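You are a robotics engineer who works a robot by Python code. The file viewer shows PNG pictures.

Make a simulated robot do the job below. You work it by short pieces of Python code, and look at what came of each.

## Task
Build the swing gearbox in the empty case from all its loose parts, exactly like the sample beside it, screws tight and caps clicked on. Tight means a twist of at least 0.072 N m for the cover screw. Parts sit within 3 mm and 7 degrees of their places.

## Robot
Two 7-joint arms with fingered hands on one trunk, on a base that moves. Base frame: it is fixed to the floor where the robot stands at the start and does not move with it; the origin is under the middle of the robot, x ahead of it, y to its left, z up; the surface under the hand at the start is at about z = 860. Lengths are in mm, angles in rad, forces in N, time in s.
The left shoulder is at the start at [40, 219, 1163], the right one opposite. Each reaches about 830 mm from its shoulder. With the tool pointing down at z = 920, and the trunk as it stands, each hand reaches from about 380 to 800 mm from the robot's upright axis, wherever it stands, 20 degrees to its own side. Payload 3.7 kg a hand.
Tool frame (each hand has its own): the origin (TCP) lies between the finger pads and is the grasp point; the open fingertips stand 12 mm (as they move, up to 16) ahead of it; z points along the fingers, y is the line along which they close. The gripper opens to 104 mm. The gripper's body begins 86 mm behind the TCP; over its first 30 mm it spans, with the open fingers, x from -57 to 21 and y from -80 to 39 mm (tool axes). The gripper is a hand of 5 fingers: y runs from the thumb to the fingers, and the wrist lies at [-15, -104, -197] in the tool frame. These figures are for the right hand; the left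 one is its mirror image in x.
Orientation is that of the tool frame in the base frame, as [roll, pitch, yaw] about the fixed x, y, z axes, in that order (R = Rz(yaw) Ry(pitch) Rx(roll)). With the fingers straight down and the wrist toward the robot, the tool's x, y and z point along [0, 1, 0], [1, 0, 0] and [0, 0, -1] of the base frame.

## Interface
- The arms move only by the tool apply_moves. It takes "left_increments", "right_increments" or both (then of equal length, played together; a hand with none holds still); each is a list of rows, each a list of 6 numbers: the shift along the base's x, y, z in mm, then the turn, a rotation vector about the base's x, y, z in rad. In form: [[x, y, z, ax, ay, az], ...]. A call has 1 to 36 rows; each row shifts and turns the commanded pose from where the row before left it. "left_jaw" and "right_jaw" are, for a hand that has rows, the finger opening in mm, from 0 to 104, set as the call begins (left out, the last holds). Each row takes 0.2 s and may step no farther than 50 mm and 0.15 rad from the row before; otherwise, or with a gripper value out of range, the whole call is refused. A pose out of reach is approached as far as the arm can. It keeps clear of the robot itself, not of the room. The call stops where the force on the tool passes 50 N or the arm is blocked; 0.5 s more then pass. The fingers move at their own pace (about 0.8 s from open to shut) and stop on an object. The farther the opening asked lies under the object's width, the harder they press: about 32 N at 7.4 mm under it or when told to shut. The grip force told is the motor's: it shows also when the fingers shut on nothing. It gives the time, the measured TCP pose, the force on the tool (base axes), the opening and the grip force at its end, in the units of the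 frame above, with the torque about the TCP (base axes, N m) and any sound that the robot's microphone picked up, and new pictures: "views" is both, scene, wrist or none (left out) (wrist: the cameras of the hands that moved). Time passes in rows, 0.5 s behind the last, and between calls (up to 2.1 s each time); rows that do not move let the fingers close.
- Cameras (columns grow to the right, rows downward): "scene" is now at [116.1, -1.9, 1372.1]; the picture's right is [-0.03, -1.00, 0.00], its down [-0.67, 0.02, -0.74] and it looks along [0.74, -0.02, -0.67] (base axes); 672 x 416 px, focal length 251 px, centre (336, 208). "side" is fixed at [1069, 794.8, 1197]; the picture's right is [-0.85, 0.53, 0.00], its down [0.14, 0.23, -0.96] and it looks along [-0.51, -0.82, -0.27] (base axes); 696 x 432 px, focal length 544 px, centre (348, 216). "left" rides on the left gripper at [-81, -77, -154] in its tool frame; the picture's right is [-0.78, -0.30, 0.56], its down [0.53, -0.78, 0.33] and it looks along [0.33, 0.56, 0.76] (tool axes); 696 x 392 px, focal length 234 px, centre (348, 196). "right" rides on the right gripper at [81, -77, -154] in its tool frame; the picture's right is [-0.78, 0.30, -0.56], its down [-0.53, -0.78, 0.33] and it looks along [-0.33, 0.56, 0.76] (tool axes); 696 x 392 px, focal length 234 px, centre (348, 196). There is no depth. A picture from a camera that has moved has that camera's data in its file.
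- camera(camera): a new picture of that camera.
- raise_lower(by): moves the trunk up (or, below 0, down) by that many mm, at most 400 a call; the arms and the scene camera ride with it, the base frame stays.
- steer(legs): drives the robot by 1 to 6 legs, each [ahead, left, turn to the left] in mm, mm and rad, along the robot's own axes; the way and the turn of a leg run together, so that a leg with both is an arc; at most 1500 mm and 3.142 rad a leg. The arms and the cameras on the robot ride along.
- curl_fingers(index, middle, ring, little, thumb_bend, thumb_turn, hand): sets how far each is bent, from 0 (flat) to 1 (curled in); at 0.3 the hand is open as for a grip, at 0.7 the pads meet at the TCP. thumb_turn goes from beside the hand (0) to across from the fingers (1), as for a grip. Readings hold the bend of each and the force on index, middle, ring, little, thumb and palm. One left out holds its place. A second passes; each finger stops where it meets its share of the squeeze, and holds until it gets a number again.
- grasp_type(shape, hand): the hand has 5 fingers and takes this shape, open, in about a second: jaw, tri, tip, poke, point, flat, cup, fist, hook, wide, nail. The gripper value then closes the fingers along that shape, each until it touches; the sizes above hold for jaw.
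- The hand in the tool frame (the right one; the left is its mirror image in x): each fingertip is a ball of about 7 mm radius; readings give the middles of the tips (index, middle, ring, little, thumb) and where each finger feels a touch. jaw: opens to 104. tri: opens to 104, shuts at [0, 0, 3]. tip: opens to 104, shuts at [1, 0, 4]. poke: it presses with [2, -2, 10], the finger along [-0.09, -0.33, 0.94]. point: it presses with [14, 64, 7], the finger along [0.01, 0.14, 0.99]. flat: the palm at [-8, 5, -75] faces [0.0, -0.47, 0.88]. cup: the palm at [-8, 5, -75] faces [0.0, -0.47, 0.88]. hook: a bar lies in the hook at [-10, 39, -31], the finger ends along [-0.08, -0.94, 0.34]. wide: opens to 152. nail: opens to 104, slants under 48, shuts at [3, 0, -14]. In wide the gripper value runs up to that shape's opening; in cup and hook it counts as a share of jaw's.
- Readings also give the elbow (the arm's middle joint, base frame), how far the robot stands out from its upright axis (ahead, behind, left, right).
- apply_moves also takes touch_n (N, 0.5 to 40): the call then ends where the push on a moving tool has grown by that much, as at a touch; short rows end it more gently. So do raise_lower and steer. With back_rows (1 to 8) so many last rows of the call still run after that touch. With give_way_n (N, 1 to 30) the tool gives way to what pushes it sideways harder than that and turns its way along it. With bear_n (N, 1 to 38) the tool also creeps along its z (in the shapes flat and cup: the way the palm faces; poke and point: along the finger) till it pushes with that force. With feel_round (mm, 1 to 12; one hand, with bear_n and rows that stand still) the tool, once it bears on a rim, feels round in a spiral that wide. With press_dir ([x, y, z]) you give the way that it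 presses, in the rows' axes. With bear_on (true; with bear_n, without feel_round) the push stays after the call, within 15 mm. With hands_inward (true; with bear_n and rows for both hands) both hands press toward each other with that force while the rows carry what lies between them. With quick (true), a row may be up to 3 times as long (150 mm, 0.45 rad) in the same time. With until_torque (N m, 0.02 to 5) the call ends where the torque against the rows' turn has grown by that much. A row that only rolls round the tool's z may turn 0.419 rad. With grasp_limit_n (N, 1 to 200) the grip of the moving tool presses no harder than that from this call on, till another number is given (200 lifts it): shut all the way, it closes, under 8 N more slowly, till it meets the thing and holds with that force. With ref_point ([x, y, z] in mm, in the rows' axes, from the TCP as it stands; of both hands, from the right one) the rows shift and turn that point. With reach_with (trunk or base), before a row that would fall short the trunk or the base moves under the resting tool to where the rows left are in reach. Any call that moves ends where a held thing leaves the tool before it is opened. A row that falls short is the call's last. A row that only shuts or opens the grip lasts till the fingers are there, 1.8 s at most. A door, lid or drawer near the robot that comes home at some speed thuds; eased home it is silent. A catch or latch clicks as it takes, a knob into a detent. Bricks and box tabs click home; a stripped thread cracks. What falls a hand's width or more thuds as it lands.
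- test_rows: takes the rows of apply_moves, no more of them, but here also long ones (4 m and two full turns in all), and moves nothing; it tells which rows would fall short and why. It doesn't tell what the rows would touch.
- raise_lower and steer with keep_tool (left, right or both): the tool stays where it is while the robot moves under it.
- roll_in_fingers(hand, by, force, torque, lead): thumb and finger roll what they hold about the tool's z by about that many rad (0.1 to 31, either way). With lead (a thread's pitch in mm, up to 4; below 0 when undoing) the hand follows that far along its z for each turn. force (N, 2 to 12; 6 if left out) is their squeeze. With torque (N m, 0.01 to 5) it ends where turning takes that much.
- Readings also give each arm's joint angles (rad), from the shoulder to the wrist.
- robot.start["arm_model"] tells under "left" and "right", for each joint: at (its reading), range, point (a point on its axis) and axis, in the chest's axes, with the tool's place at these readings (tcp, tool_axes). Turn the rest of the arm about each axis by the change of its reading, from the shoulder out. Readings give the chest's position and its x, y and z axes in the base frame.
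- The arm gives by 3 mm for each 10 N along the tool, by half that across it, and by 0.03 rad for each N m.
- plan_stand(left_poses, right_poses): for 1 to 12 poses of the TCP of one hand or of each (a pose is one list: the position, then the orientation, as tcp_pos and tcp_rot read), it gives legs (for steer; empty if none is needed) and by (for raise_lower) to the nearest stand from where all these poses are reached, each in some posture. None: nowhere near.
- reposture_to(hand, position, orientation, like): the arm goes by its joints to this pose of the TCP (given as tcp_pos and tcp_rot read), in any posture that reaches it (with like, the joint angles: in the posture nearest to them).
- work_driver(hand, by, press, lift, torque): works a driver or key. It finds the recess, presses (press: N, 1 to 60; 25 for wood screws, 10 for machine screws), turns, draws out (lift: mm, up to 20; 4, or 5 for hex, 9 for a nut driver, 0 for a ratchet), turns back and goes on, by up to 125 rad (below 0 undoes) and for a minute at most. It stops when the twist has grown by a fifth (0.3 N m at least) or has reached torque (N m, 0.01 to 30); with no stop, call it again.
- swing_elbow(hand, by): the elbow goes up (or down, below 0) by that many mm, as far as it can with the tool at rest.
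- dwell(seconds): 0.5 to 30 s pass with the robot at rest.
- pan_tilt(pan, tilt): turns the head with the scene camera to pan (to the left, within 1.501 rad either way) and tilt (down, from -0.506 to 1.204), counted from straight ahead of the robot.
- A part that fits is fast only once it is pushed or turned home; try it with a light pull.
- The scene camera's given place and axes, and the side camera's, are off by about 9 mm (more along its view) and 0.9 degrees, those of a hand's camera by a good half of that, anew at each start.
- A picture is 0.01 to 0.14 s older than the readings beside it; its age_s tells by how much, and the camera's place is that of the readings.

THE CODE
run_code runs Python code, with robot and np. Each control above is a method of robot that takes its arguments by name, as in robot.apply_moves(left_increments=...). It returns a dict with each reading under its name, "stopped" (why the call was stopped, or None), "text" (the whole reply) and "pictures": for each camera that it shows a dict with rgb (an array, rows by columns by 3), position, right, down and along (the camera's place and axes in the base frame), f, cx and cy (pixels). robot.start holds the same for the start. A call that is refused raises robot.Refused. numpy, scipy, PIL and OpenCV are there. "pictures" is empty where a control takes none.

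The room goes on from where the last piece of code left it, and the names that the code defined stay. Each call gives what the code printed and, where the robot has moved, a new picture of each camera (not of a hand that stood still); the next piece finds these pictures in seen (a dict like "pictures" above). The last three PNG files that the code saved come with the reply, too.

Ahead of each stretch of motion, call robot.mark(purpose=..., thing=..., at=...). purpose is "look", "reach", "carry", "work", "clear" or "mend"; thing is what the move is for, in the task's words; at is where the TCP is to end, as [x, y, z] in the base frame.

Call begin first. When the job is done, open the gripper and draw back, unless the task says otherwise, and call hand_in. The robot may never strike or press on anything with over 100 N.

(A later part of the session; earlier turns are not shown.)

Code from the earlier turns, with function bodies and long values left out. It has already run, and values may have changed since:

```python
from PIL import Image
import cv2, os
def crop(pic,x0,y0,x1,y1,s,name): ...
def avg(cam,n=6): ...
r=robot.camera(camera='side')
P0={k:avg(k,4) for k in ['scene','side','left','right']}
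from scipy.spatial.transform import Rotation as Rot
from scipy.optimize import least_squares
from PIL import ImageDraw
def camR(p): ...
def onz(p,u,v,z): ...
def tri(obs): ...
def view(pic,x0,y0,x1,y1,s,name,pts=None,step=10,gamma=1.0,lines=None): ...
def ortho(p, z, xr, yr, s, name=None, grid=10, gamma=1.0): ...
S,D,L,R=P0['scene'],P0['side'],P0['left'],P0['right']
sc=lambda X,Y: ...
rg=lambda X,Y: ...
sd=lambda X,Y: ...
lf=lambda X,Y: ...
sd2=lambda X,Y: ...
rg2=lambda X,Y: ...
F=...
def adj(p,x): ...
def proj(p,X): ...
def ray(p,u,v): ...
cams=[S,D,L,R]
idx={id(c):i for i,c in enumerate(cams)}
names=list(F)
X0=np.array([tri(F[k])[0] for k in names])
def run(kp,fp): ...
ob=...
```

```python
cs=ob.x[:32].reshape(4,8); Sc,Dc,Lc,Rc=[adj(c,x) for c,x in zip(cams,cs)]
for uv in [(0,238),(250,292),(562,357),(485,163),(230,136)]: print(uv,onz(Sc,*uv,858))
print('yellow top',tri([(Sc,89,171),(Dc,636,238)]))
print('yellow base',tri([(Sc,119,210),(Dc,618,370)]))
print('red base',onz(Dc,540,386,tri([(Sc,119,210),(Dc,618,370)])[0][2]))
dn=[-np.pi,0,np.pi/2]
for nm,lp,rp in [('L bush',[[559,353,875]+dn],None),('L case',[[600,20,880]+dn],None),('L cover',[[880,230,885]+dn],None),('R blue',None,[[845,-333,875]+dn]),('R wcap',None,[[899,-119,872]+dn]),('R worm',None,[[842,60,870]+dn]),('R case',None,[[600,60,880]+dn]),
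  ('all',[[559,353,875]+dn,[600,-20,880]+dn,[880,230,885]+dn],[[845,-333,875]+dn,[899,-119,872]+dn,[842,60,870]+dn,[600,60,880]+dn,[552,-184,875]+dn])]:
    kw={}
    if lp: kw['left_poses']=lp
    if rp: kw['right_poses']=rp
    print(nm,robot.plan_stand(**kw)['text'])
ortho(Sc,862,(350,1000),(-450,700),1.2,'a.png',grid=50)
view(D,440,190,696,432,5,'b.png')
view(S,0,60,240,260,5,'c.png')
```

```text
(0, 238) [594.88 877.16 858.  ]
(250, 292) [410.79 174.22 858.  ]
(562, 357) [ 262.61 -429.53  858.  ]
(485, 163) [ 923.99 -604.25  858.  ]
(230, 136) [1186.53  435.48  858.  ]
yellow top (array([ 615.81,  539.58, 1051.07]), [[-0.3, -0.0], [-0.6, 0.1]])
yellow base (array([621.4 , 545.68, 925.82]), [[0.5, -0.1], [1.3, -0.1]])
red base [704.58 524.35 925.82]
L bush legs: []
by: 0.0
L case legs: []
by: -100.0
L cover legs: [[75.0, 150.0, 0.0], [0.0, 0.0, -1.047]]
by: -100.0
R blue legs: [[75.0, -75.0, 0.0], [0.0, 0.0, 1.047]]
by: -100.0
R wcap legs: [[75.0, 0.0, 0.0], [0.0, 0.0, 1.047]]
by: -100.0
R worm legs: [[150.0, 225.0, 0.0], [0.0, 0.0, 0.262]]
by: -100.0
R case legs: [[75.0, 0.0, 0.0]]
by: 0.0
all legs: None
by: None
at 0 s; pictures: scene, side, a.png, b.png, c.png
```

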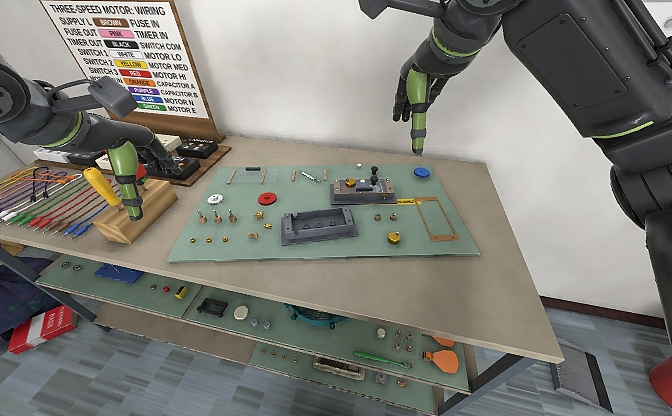

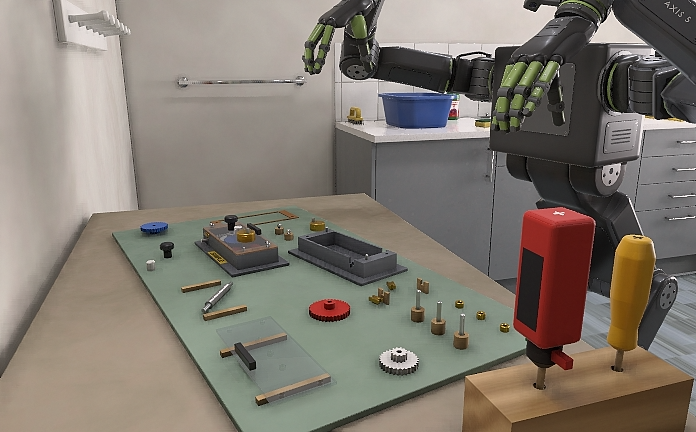

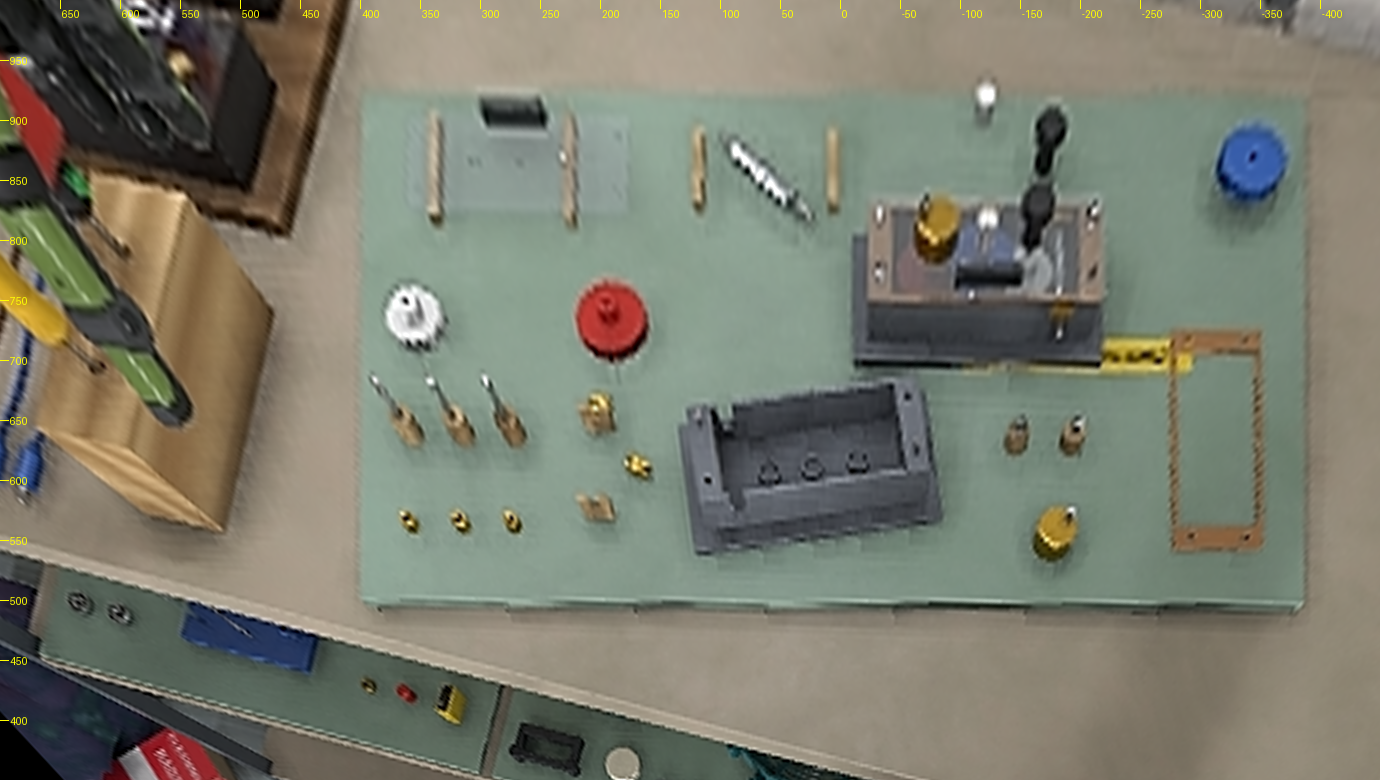

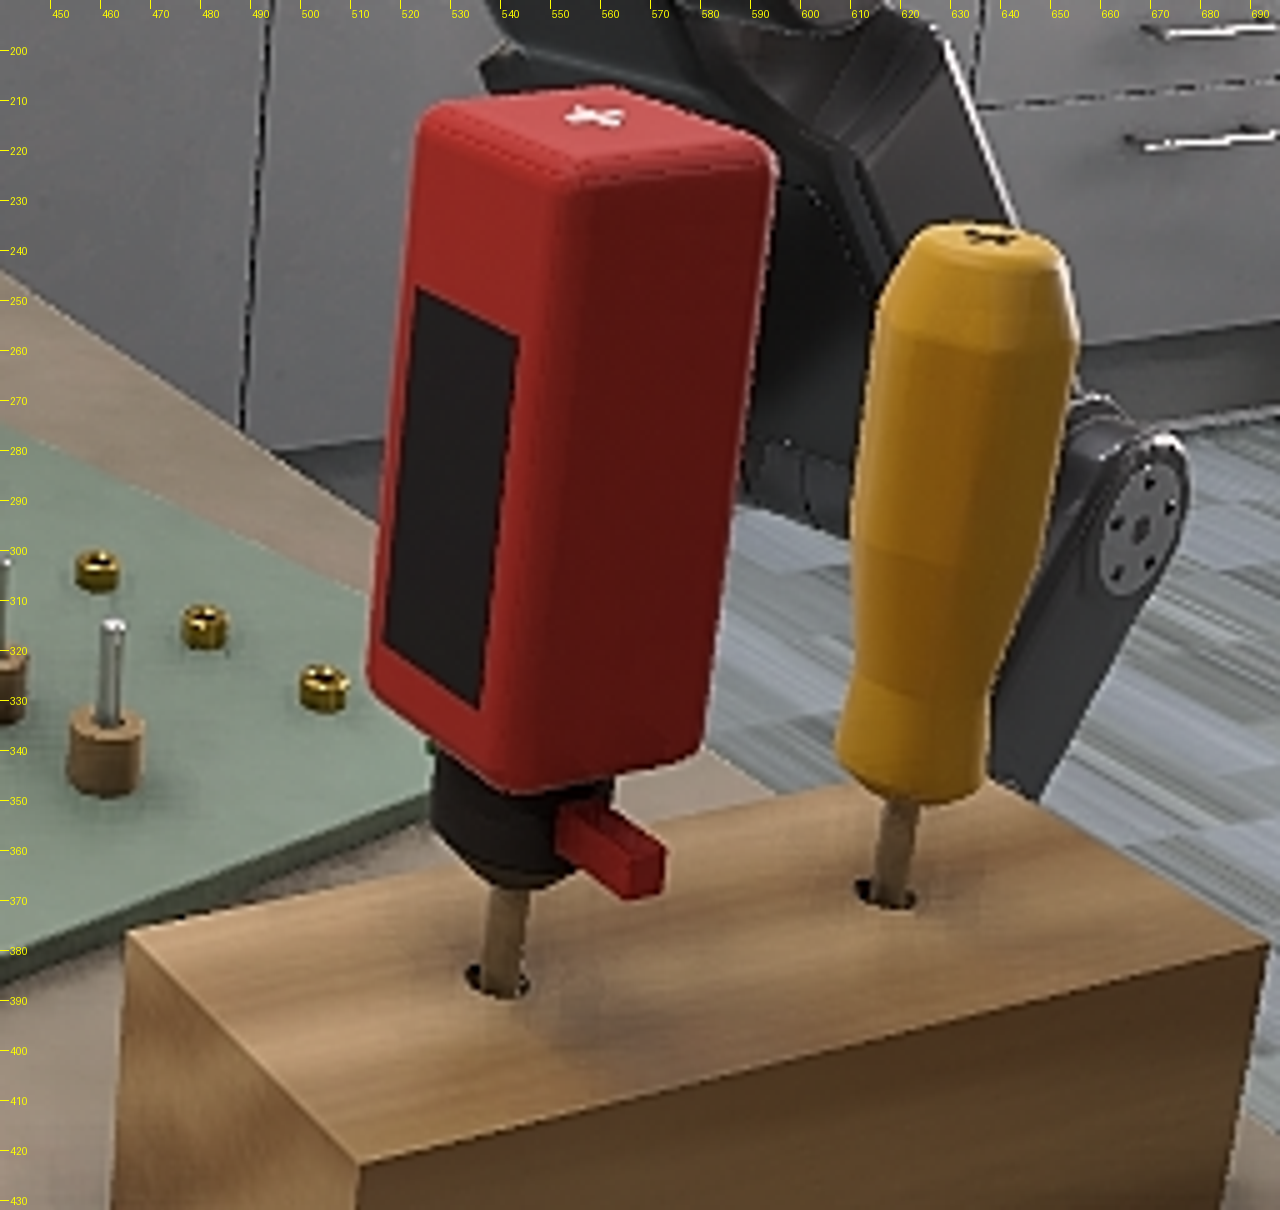

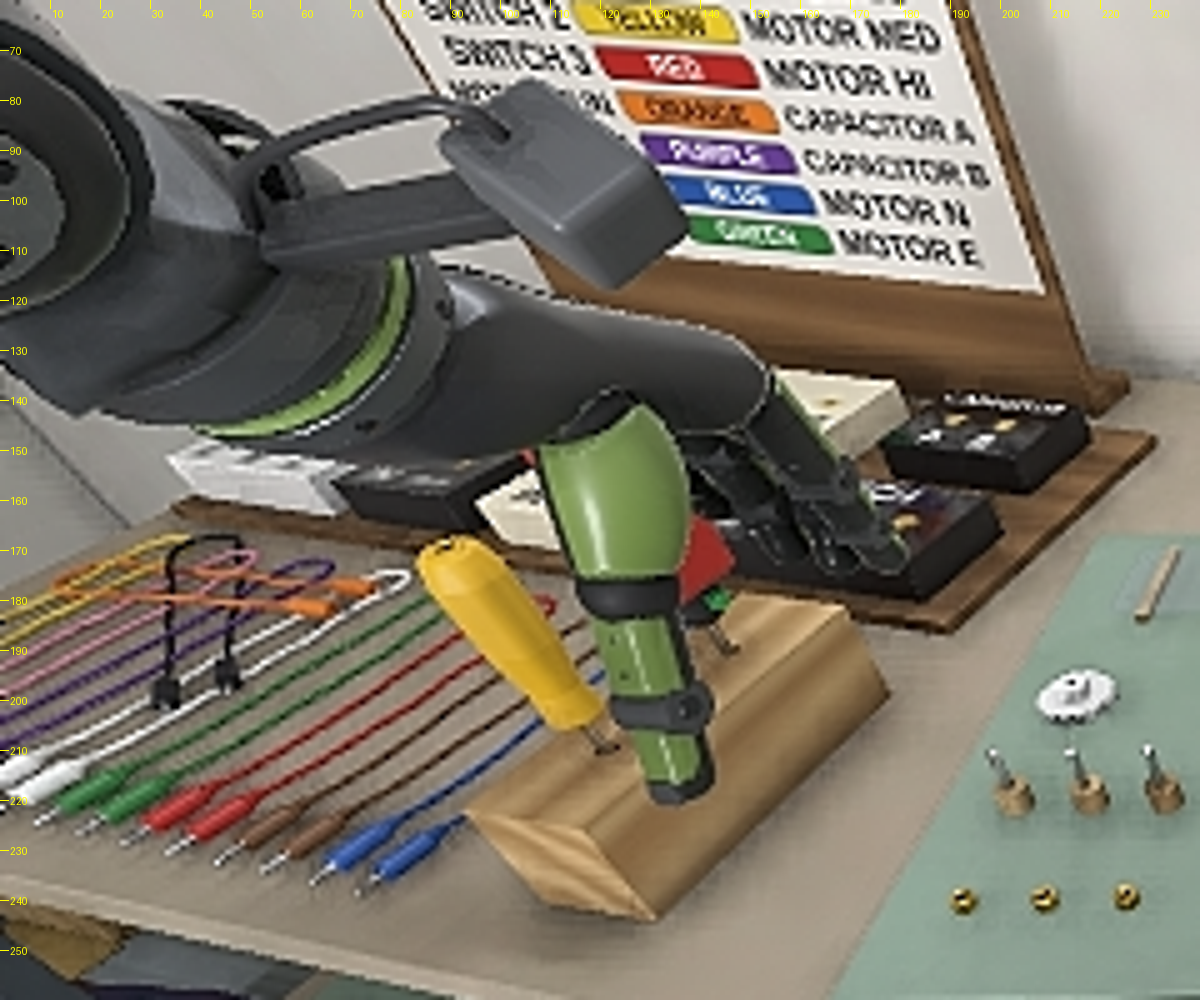

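```python
view(R,0,240,300,392,4,'a.png',step=20)
view(L,400,220,696,392,4,'b.png',step=20)
view(D,440,20,696,400,3,'c.png',step=20)
for z in (150,250,300,350):
    print(z,[onz(Rc,u,v,z)[:2] for u,v in [(0,372),(25,355),(65,336),(110,350),(145,372),(163,390)]])
    print(z,[onz(Lc,u,v,z)[:2] for u,v in [(566,388),(570,350),(590,325),(640,310),(690,308)]])
```

```text
150 [array([114.25, 213.65]), array([159.87, 196.49]), array([223.86, 150.03]), array([220.75,  21.31]), array([ 190.54, -109.51]), array([ 157.65, -192.13])]
150 [array([124.41, 242.61]), array([205.94, 169.13]), array([249.27,  78.64]), array([247.53, -51.34]), array([ 219.88, -143.13])]
250 [array([140.5 , 191.33]), array([182.32, 175.6 ]), array([240.98, 133.02]), array([238.12,  15.03]), array([ 210.43, -104.88]), array([ 180.29, -180.61])]
250 [array([147.13, 238.87]), array([221.37, 171.97]), array([260.82,  89.57]), array([259.23, -28.78]), array([ 234.06, -112.35])]
300 [array([153.63, 180.17]), array([193.55, 165.16]), array([249.53, 124.52]), array([246.81,  11.89]), array([ 220.38, -102.56]), array([ 191.61, -174.85])]
300 [array([158.49, 237.  ]), array([229.08, 173.39]), array([266.59,  95.04]), array([265.09, -17.5 ]), array([241.15, -96.97])]
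350 [array([166.76, 169.01]), array([204.77, 154.72]), array([258.09, 116.01]), array([255.5 ,   8.75]), array([ 230.32, -100.24]), array([ 202.93, -169.09])]
350 [array([169.85, 235.13]), array([236.8, 174.8]), array([272.37, 100.5 ]), array([270.94,  -6.21]), array([248.24, -81.58])]
at 0 s; pictures: a.png, b.png, c.png
```

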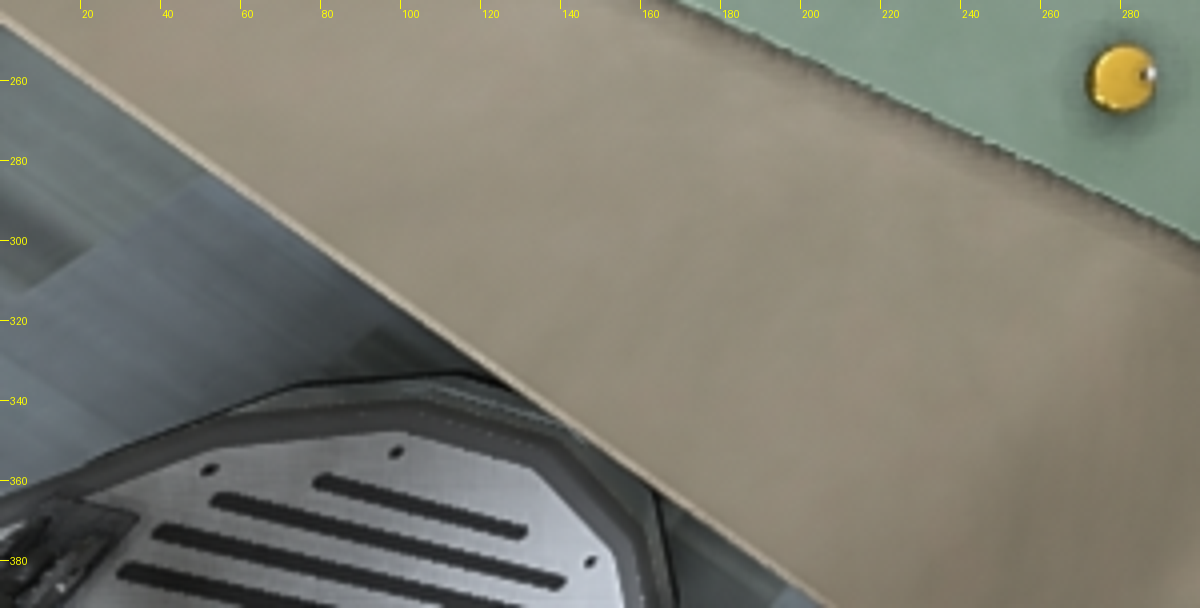

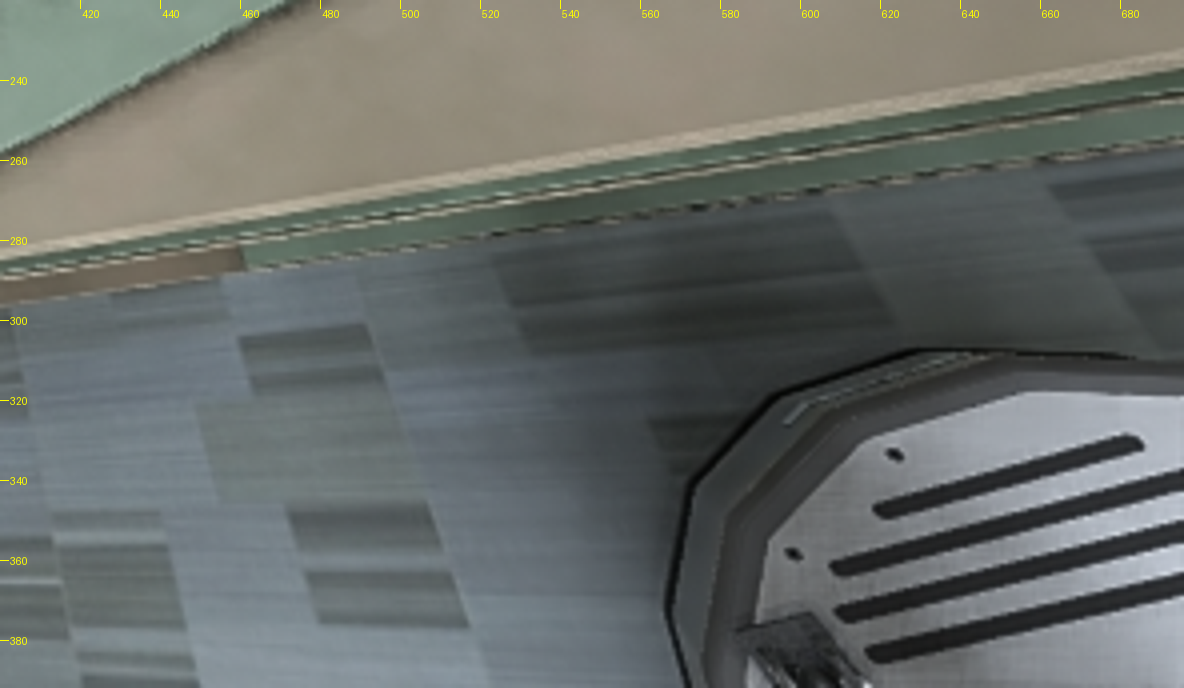

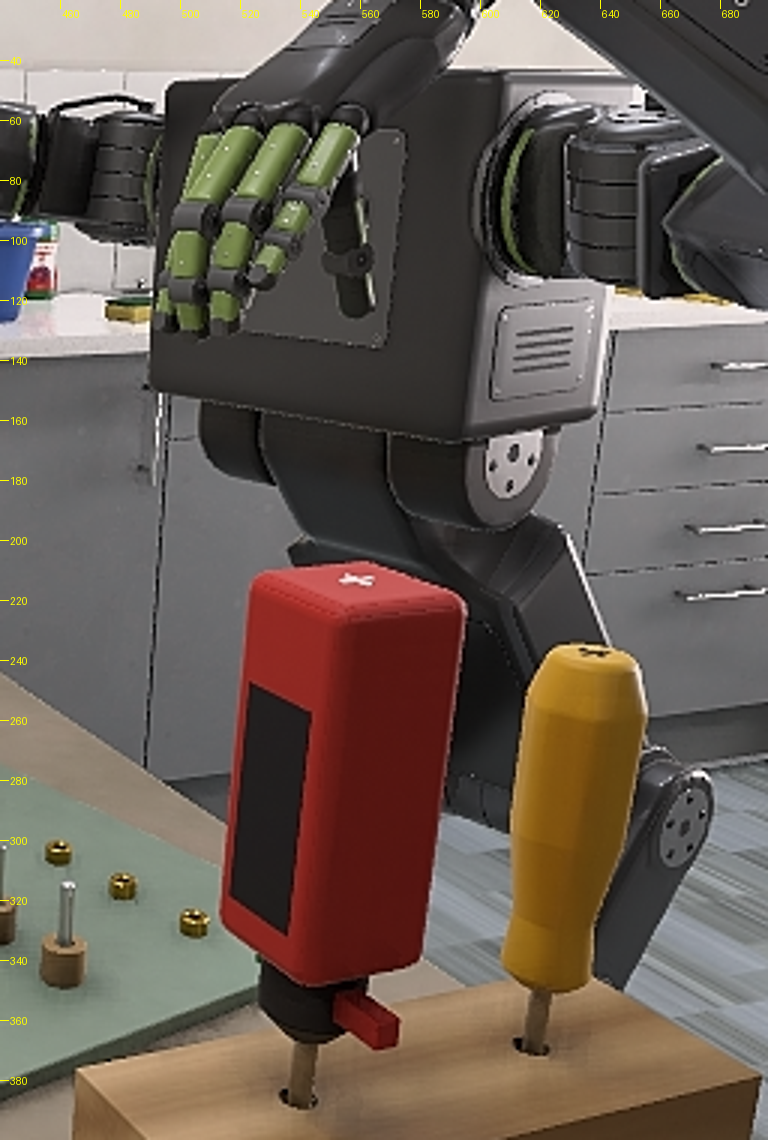

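```python
AM=robot.start['arm_model']
def fk(h,q,full=False):
    m=AM[h]; Rm=np.eye(3); t=np.zeros(3); pts=[]
    for i in range(7):
        a=np.array(m['axis'][i]);a=a/np.linalg.norm(a);p=np.array(m['point'][i])
        pts.append(Rm@p+t)
        Ri=Rot.from_rotvec(a*(q[i]-m['at'][i])).as_matrix()
        t=Rm@(p-Ri@p)+t; Rm=Rm@Ri
    P=Rm@np.array(m['tcp'])+t; Rt=Rm@np.array(m['tool_axes']).T
    return (P,Rt,pts) if full else (P,Rt)
def Rz(a): return Rot.from_euler('z',a).as_matrix()
RD=np.array([[0,1,0],[1,0,0],[0,0,-1.]]).T
def RT(yaw_deg): return Rz(np.radians(yaw_deg))@RD
def ik(h,P,Rt,stand=(0,0,0,1162),q0=None):
    bx,by,bh,cz=stand; Rb=Rz(np.radians(bh))
    Pl=Rb.T@(np.array(P,float)-[bx,by,cz]); Rl=Rb.T@Rt
    rg_=np.array(AM[h]['range']); lo=rg_[:,0]+.05; hi=rg_[:,1]-.05; lo[3]=0.2
    if q0 is None: q0=[1.1,0.7,-0.7,1.3,1.2,-1.3,0.5]
    q0=np.clip(q0,lo+1e-3,hi-1e-3)
    def res(q):
        p,r=fk(h,q); return np.r_[(p-Pl),300*Rot.from_matrix(r@Rl.T).as_rotvec(),0.3*(q-q0)]
    o=least_squares(res,q0,bounds=(lo,hi),max_nfev=60)
    return np.linalg.norm(o.fun[:6]),o.x
for st in [(0,0,0,1162),(60,0,0,1100),(60,0,0,1060)]:
    print(st)
    for h,P_ in [('left',(559,353,875)),('left',(600,-15,880)),('left',(595,57,880)),('right',(600,-15,880)),('right',(590,85,890)),('left',(725,348,872)),('left',(880,265,885))]:
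        out=[]
        for yaw in (-90,-60,-30,0,30,60,90):
            e,q=ik(h,P_,RT(yaw),st); out.append(int(e))
        print(h,P_,out)
```

```text
(0, 0, 0, 1162)
left (559, 353, 875) [0, 0, 0, 0, 0, 0, 0]
left (600, -15, 880) [0, 0, 0, 0, 0, 0, 34]
left (595, 57, 880) [0, 0, 0, 0, 0, 0, 0]
right (600, -15, 880) [20, 0, 0, 0, 0, 0, 0]
right (590, 85, 890) [67, 28, 0, 0, 0, 0, 0]
left (725, 348, 872) [108, 66, 25, 0, 0, 16, 55]
left (880, 265, 885) [212, 171, 136, 116, 119, 143, 181]
(60, 0, 0, 1100)
left (559, 353, 875) [0, 0, 0, 0, 0, 0, 0]
left (600, -15, 880) [0, 0, 0, 0, 0, 0, 0]
left (595, 57, 880) [0, 0, 0, 0, 0, 0, 0]
right (600, -15, 880) [0, 0, 0, 0, 0, 0, 0]
right (590, 85, 890) [37, 0, 0, 0, 0, 0, 0]
left (725, 348, 872) [59, 16, 0, 0, 0, 0, 2]
left (880, 265, 885) [161, 118, 81, 59, 62, 88, 128]
(60, 0, 0, 1060)
left (559, 353, 875) [0, 0, 0, 0, 0, 0, 0]
left (600, -15, 880) [0, 0, 0, 0, 0, 0, 0]
left (595, 57, 880) [0, 0, 0, 0, 0, 0, 0]
right (600, -15, 880) [0, 0, 0, 0, 0, 0, 0]
right (590, 85, 890) [38, 0, 0, 0, 0, 0, 0]
left (725, 348, 872) [58, 16, 0, 0, 0, 0, 1]
left (880, 265, 885) [161, 118, 80, 58, 61, 88, 128]
at 0 s; pictures: none, as the robot has not moved
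```

```python
n_=np.array([.97,-.243])
print([ (z,(onz(Lc,690,256,z)[:2]@n_).round(),(onz(Lc,402,296,z)[:2]@n_).round()) for z in (150,250,400)])
ST=dict(robot.start); VIEWS=[]
def keep(r,tag=''):
    for k,v in r.items():
        if k not in('pictures','text'): ST[k]=v
    for k,p in r.get('pictures',{}).items(): addview(k,p,tag)
    return r
def pose(h): return np.array(ST[h+'_tcp_pos'],float),Rot.from_euler('xyz',ST[h+'_tcp_rot']).as_matrix()
def addview(k,p,tag=''):
    p=dict(p);p['cam']=k;p['tag']=tag;p['id']=len(VIEWS)
    if k in('left','right'): p['tcp'],p['Rt']=pose(k); p['tips']=np.array(ST[k+'_fingertips'])
    VIEWS.append(p); return p
for k in ['scene','side','left','right']: addview(k,P0[k],'start')
def snap(k,tag=''): return addview(k,robot.camera(camera=k)['pictures'][k],tag)
def rep(r,h,more=False):
    P_,R_=pose(h); e=Rot.from_matrix(R_@RD.T).as_rotvec()
    print(h,'t',r.get('clock'),'stop',r.get('stopped'),'tcp',P_,'rot(deg)',np.degrees(e),'F',ST[h+'_contact_force'],'M',ST[h+'_moment'],'gap',ST[h+'_finger_gap'],'grip',ST[h+'_grasp_force'],'ff',ST[h+'_finger forces'])
    if more: print('  tips',ST[h+'_fingertips'],'q',ST[h+'_joint angles'])
    ex={k:v for k,v in r.items() if k not in robot.start and k!='pictures'}
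    if ex: print('  extra',ex)
robot.mark(purpose='reach',thing='first bushing',at=[559,269,900])
r=keep(robot.steer(legs=[[52,0,0]]),'steer'); print(r['text'])
r=keep(robot.raise_lower(by=-60)); 
r=keep(robot.grasp_type(shape='tip',hand='left')); print(r['text'])
snap('left','A');snap('right','A');
```

```text
[(150, np.float64(376.0), np.float64(384.0)), (250, np.float64(371.0), np.float64(378.0)), (400, np.float64(363.0), np.float64(369.0))]
clock: 1.6
left_tcp_pos: [504.4, 278.6, 1122.0]
left_tcp_rot: [-3.136, 0.004, 1.571]
left_contact_force: [0.4, 0.2, 0.1]
left_moment: [-0.01, -0.01, -0.01]
left_finger_gap: 103.6
left_grasp_force: 0.1
left_shape: jaw
left_bend: [0.3, 0.3, 0.3, 0.3, 0.3, 0.97]
left_finger forces: [0.0, 0.1, 0.0, 0.0, 0.0, 0.0]
left_fingertips: [[-6.0, 58.2, 3.0], [11.4, 59.3, 4.7], [27.5, 59.2, 0.1], [43.5, 57.1, -18.7], [0.2, -59.0, 1.6]]
left_joint angles: [1.33, 1.014, -0.67, 2.054, 1.232, -1.84, 0.794]
left_elbow: [268.6, 481.4, 1136.2]
right_tcp_pos: [559.1, -133.1, 1193.2]
right_tcp_rot: [-3.135, 0.001, 1.572]
right_contact_force: [0.0, -1.4, 0.0]
right_moment: [0.0, 0.0, 0.02]
right_finger_gap: 103.6
right_grasp_force: 0.1
right_shape: jaw
right_bend: [0.3, 0.3, 0.3, 0.3, 0.3, 0.97]
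right_finger forces: [0.0, 0.1, 0.0, 0.0, 0.0, 0.0]
right_fingertips: [[6.2, 57.2, 3.0], [-10.6, 59.1, 4.1], [-28.3, 59.2, -1.0], [-42.9, 56.8, -18.9], [-0.4, -59.1, 2.1]]
right_joint angles: [1.737, 0.552, -1.005, 1.709, 1.19, -1.899, 0.977]
right_elbow: [367.1, -370.2, 1222.2]
trunk travel left (down, up): [-400.0, 71.0]
robot x, y, heading: [54.2, -3.4, 0.003]
stands out: [583.0, 342.0, 561.0, 447.0]
chest position: [56.2, 0.7, 1162.8]
chest axes: [[1.0, 0.0, -0.0037], [0.0, 1.0, -0.0007], [0.0037, 0.0007, 1.0]]
head pan, tilt: [-0.031, 0.733]
clock: 3.8
left_tcp_pos: [502.2, 278.2, 1061.0]
left_tcp_rot: [-3.139, 0.003, 1.57]
left_contact_force: [-0.6, -0.3, -0.4]
left_moment: [-0.04, 0.02, -0.04]
left_finger_gap: 103.3
left_grasp_force: 0.0
left_shape: tip
left_bend: [0.31, 0.92, 0.92, 0.92, 0.3, 0.97]
left_finger forces: [0.0, 0.0, 0.0, 0.1, 0.1, 0.0]
left_fingertips: [[-0.1, 58.8, 2.6], [8.4, -3.6, -45.6], [25.4, -8.0, -49.9], [36.8, -8.9, -56.4], [0.2, -59.0, 1.6]]
left_joint angles: [1.339, 1.012, -0.679, 2.051, 1.232, -1.84, 0.794]
left_elbow: [268.5, 481.9, 1076.4]
right_tcp_pos: [558.5, -134.7, 1133.6]
right_tcp_rot: [-3.138, 0.001, 1.569]
right_contact_force: [0.9, 1.3, 0.5]
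right_moment: [-0.04, -0.01, -0.02]
right_finger_gap: 103.6
right_grasp_force: 0.0
right_shape: jaw
right_bend: [0.3, 0.3, 0.3, 0.3, 0.3, 0.97]
right_finger forces: [0.0, 0.0, 0.1, 0.0, 0.0, 0.0]
right_fingertips: [[6.2, 57.2, 3.0], [-10.6, 59.1, 4.1], [-28.3, 59.2, -1.0], [-42.9, 56.8, -18.9], [-0.4, -59.1, 2.1]]
right_joint angles: [1.744, 0.552, -1.012, 1.702, 1.194, -1.894, 0.974]
right_elbow: [364.9, -369.6, 1161.2]
trunk travel left (down, up): [-340.0, 131.0]
robot x, y, heading: [53.9, -3.4, 0.003]
stands out: [582.0, 380.0, 561.0, 447.0]
chest position: [54.7, 1.4, 1101.8]
chest axes: [[1.0, 0.0001, -0.0019], [-0.0001, 1.0, -0.0007], [0.0019, 0.0007, 1.0]]
head pan, tilt: [-0.031, 0.733]
at 4 s; pictures: scene, right, left, side
```

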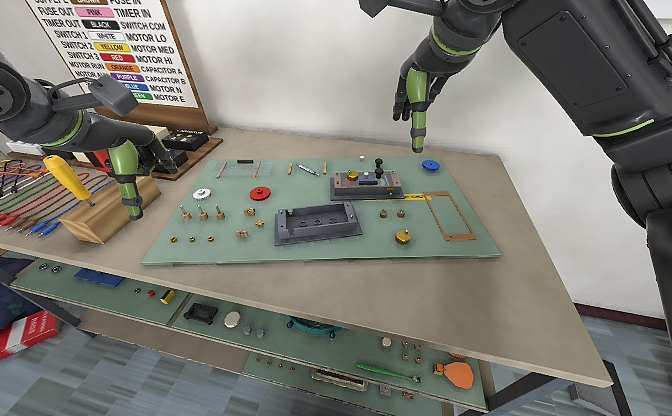

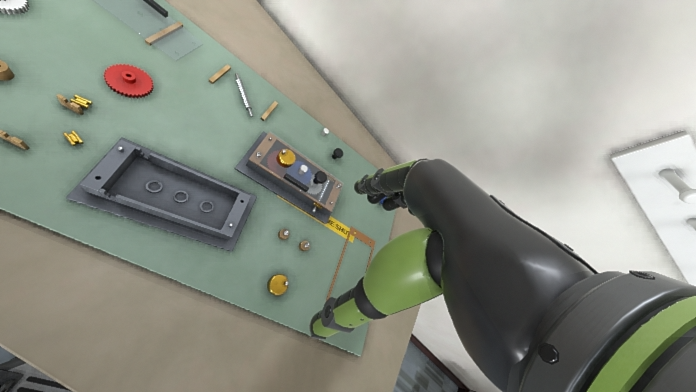

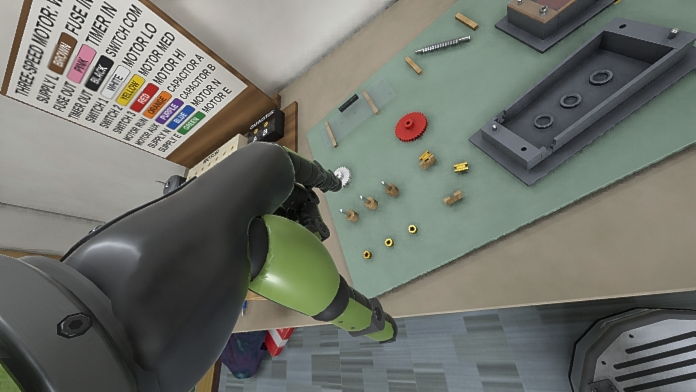

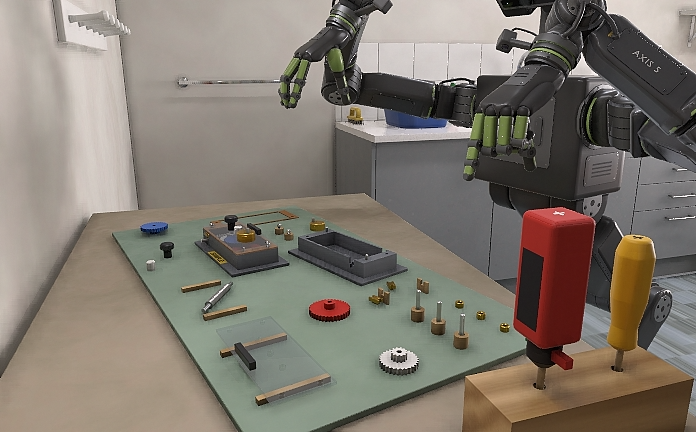

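```python
def rows_to(P0_,R0_,wps,step=40,rstep=0.13):
    rows=[];P_,R_=np.array(P0_,float),R0_
    for w in wps:
        Pn=np.array(w[0],float); Rn=w[1] if len(w)>1 and w[1] is not None else R_
        st=w[2] if len(w)>2 else step
        rv=Rot.from_matrix(Rn@R_.T).as_rotvec(); d=Pn-P_
        n=int(max(1,np.ceil(np.linalg.norm(d)/st),np.ceil(np.linalg.norm(rv)/rstep)))
        rows+=[list(map(float,np.r_[d/n,rv/n]))]*n
        P_,R_=Pn,Rn
    return rows
def go(h,wps,jaw=None,step=40,pic=True,tag='',more=False,hold=0,**kw):
    P_,R_=pose(h); rows=rows_to(P_,R_,wps,step)+[[0.]*6]*hold
    a={h+'_increments':rows}
    if jaw is not None: a[h+'_jaw']=jaw
    r=robot.apply_moves(views='wrist' if pic else 'none',**a,**kw); keep(r,tag); rep(r,h,more); return r
def rel(h,rows,jaw=None,pic=True,tag='',more=False,**kw):
    rows=[list(map(float,list(x)+[0]*(6-len(x)))) for x in rows]
    a={h+'_increments':rows}
    if jaw is not None: a[h+'_jaw']=jaw
    r=robot.apply_moves(views='wrist' if pic else 'none',**a,**kw); keep(r,tag); rep(r,h,more); return r
r=go('left',[([555,269,965],RT(0))],jaw=28,tag='b3 high',more=True)
r=go('left',[([559,269,905],RT(0))],tag='b3 low',more=True)
print([(v['id'],v['cam'],v['tag']) for v in VIEWS])
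view(VIEWS[-1],300,0,696,300,3.5,'a.png',step=20)
view(VIEWS[-2],300,0,696,300,3.5,'b.png',step=20)
```

```text
left t 5.6 stop None tcp [553.6 269.1 968.3] rot(deg) [-0.17  0.15 -0.05] F [0.4, 0.0, 0.5] M [-0.01, 0.04, -0.01] gap 27.0 grip 0.1 ff [0.0, 0.0, 0.1, 0.0, 0.0, 0.1]
  tips [[0.0, 18.9, 3.6], [9.0, -4.0, -46.9], [25.7, -7.0, -54.4], [36.4, -7.9, -62.4], [-0.5, -21.4, 2.9]] q [1.129, 0.976, -0.775, 1.984, 1.018, -1.602, 0.766]
  extra {"left joints allow a turn about the tool's z of": [3.316, -2.618]}
left t 6.5 stop None tcp [558.8 268.  903.1] rot(deg) [ 0.34 -0.32 -0.05] F [0.0, 0.1, 0.3] M [0.01, -0.01, -0.01] gap 26.4 grip 0.1 ff [0.0, 0.1, 0.0, 0.1, 0.0, 0.0]
  tips [[0.1, 20.9, 4.8], [9.0, -4.0, -46.9], [25.7, -7.0, -54.4], [36.4, -7.9, -62.4], [0.1, -22.7, 2.9]] q [0.979, 0.993, -0.82, 1.995, 0.892, -1.456, 0.791]
  extra {"left joints allow a turn about the tool's z of": [3.491, -2.618]}
[(0, 'scene', 'start'), (1, 'side', 'start'), (2, 'left', 'start'), (3, 'right', 'start'), (4, 'scene', 'steer'), (5, 'left', 'A'), (6, 'right', 'A'), (7, 'left', 'b3 high'), (8, 'left', 'b3 low')]
at 6 s; pictures: scene, left, side, a.png, b.png
```

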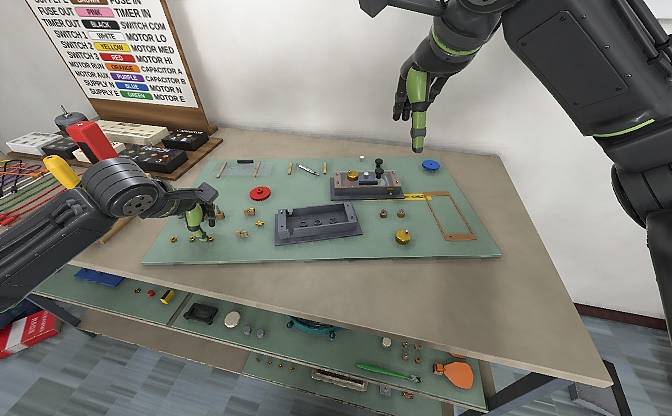

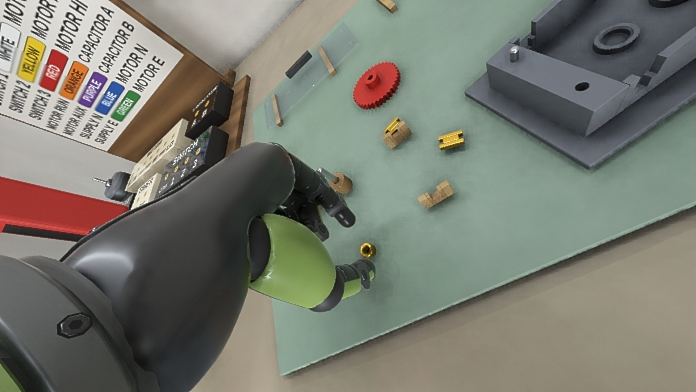

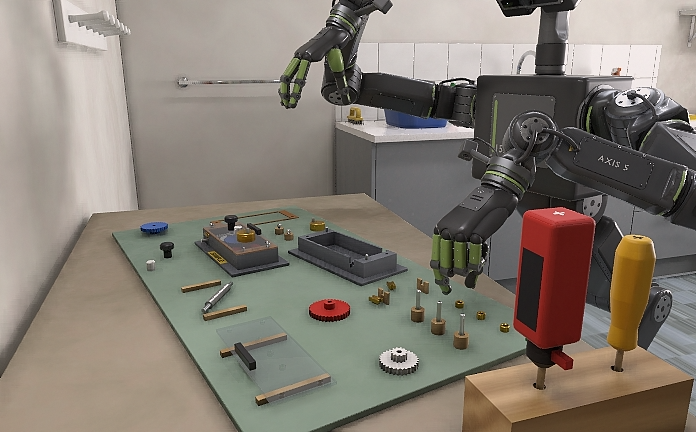

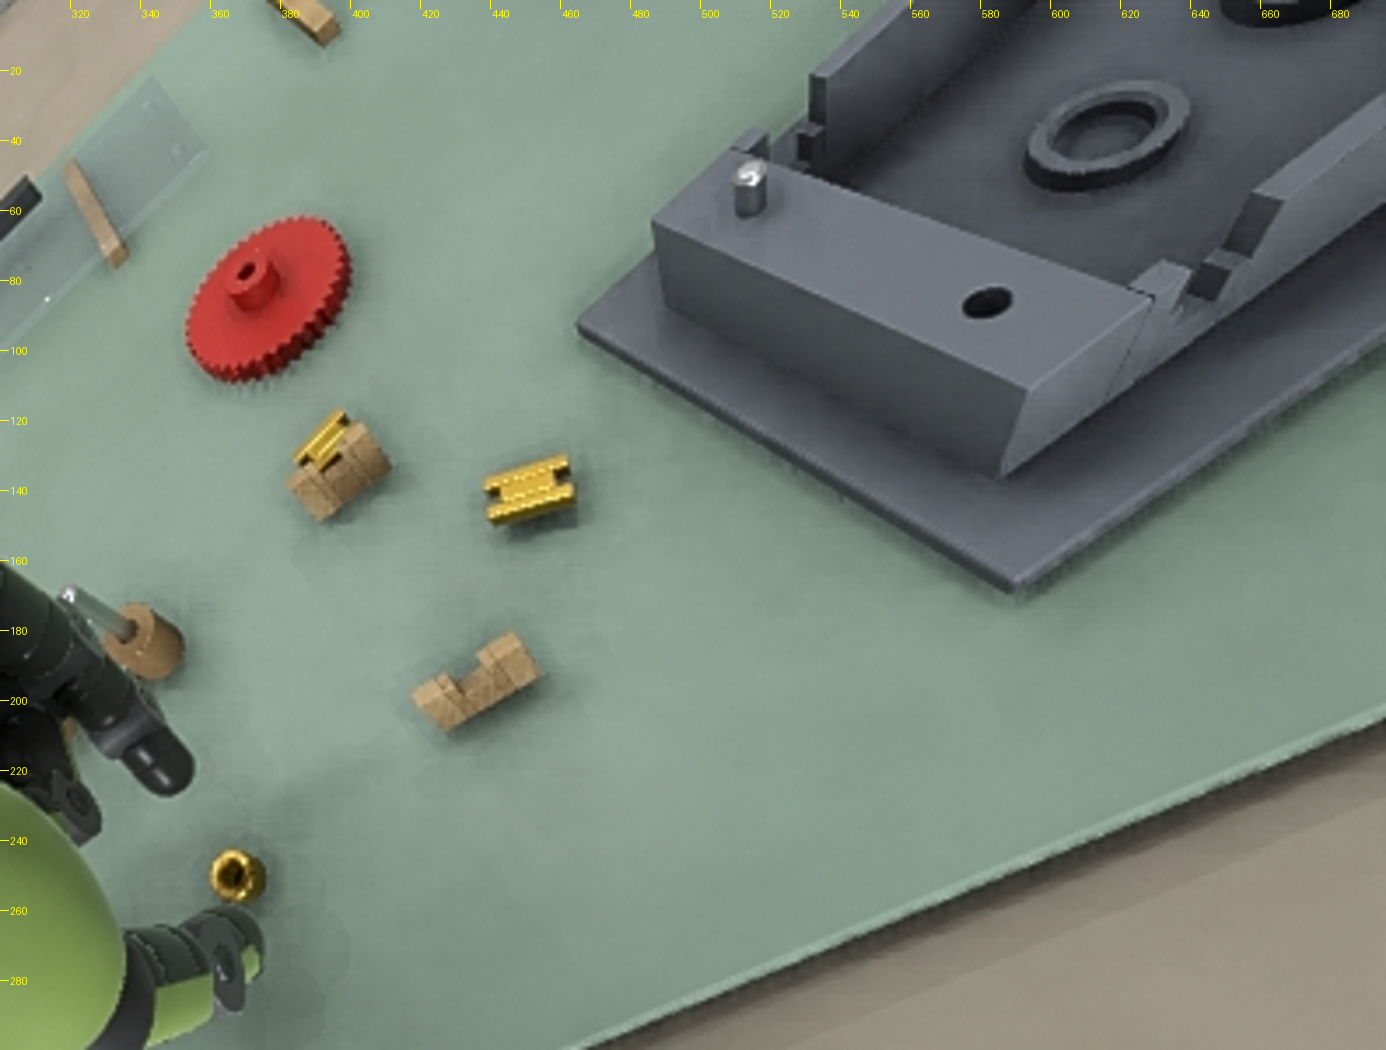

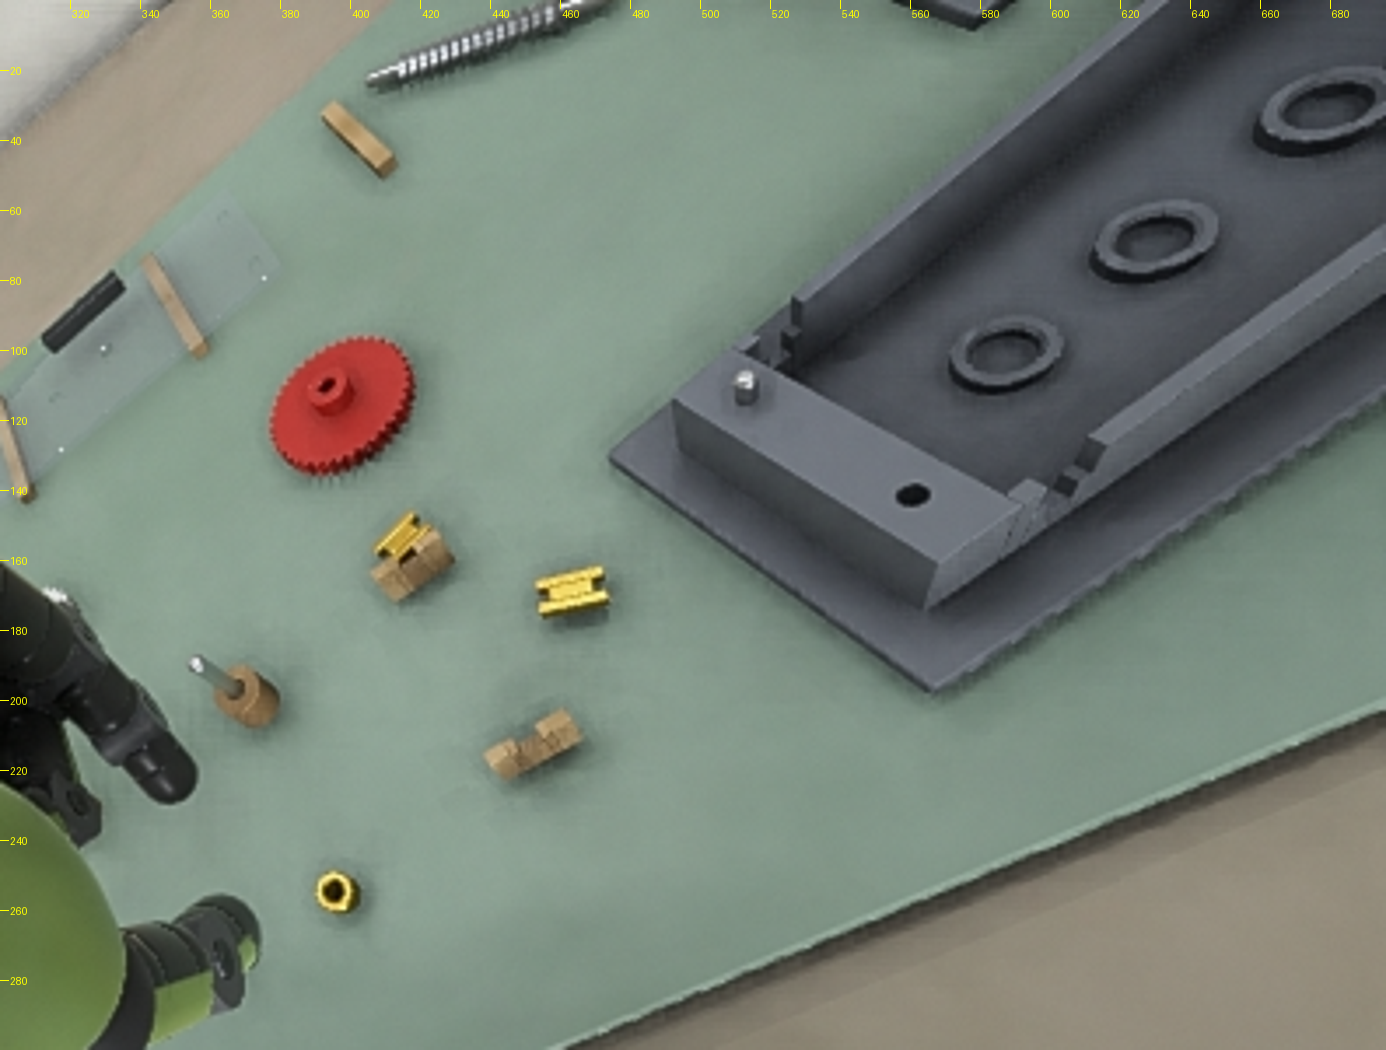

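```python
MOUNT={}
for k in('left','right'):
    p=P0[k]; P_=np.array(robot.start[k+'_tcp_pos']);R_=Rot.from_euler('xyz',robot.start[k+'_tcp_rot']).as_matrix()
    print(k,R_.T@(p['position']-P_),(camR(p)@R_).round(4).tolist())
for v in VIEWS:
    if v['cam'] in('left','right'): print(v['id'],v['cam'],v['Rt'].T@(v['position']-v['tcp']),np.round(camR(v)@v['Rt'],4).ravel().tolist(),v['age_s'])
p=seen['left']; print(p['position'],VIEWS[8]['position'],np.degrees(Rot.from_matrix(camR(p)@camR(VIEWS[8]).T).as_rotvec()))
v9=snap('left','b3 low rest'); print(v9['position'])
ortho(adj(VIEWS[6],cs[3]),896,(520,680),(-100,150),5.5,'a.png')
ortho(adj(VIEWS[5],cs[2]),896,(520,680),(-100,150),5.5,'b.png')
view(v9,490,0,696,130,6.5,'c.png',gamma=0.7)
```

```text
left [ -80.63  -77.02 -154.98] [[-0.7768, -0.2978, 0.5548], [0.5359, -0.7751, 0.3344], [0.3304, 0.5571, 0.7618]]
right [  78.54  -77.4  -151.38] [[-0.7761, 0.2964, -0.5566], [-0.5345, -0.7775, 0.331], [-0.3347, 0.5545, 0.7619]]
2 left [ -80.63  -77.02 -154.98] [-0.7768, -0.2978, 0.5548, 0.5359, -0.7751, 0.3344, 0.3304, 0.5571, 0.7618] 0.039
3 right [  78.54  -77.4  -151.38] [-0.7761, 0.2964, -0.5566, -0.5345, -0.7775, 0.331, -0.3347, 0.5545, 0.7619] 0.034
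5 left [ -81.23  -75.74 -156.56] [-0.775, -0.2956, 0.5586, 0.5355, -0.7767, 0.3317, 0.3357, 0.5561, 0.7603] 0.016
6 right [  81.2   -80.4  -153.29] [-0.7757, 0.2965, -0.5571, -0.5361, -0.7755, 0.3336, -0.3331, 0.5573, 0.7604] 0.044
7 left [ -82.03  -76.54 -155.86] [-0.7752, -0.2944, 0.5589, 0.5346, -0.7773, 0.3318, 0.3367, 0.5559, 0.76] 0.026
8 left [ -82.74  -76.87 -154.73] [-0.7758, -0.2965, 0.5569, 0.5357, -0.776, 0.3331, 0.3334, 0.5567, 0.7608] 0.044
[ 481.   184.4 1056.9] [ 481.   184.4 1056.9] [ 0. -0.  0.]
[ 481.   184.4 1056.9]
at 6 s; pictures: a.png, b.png, c.png
```

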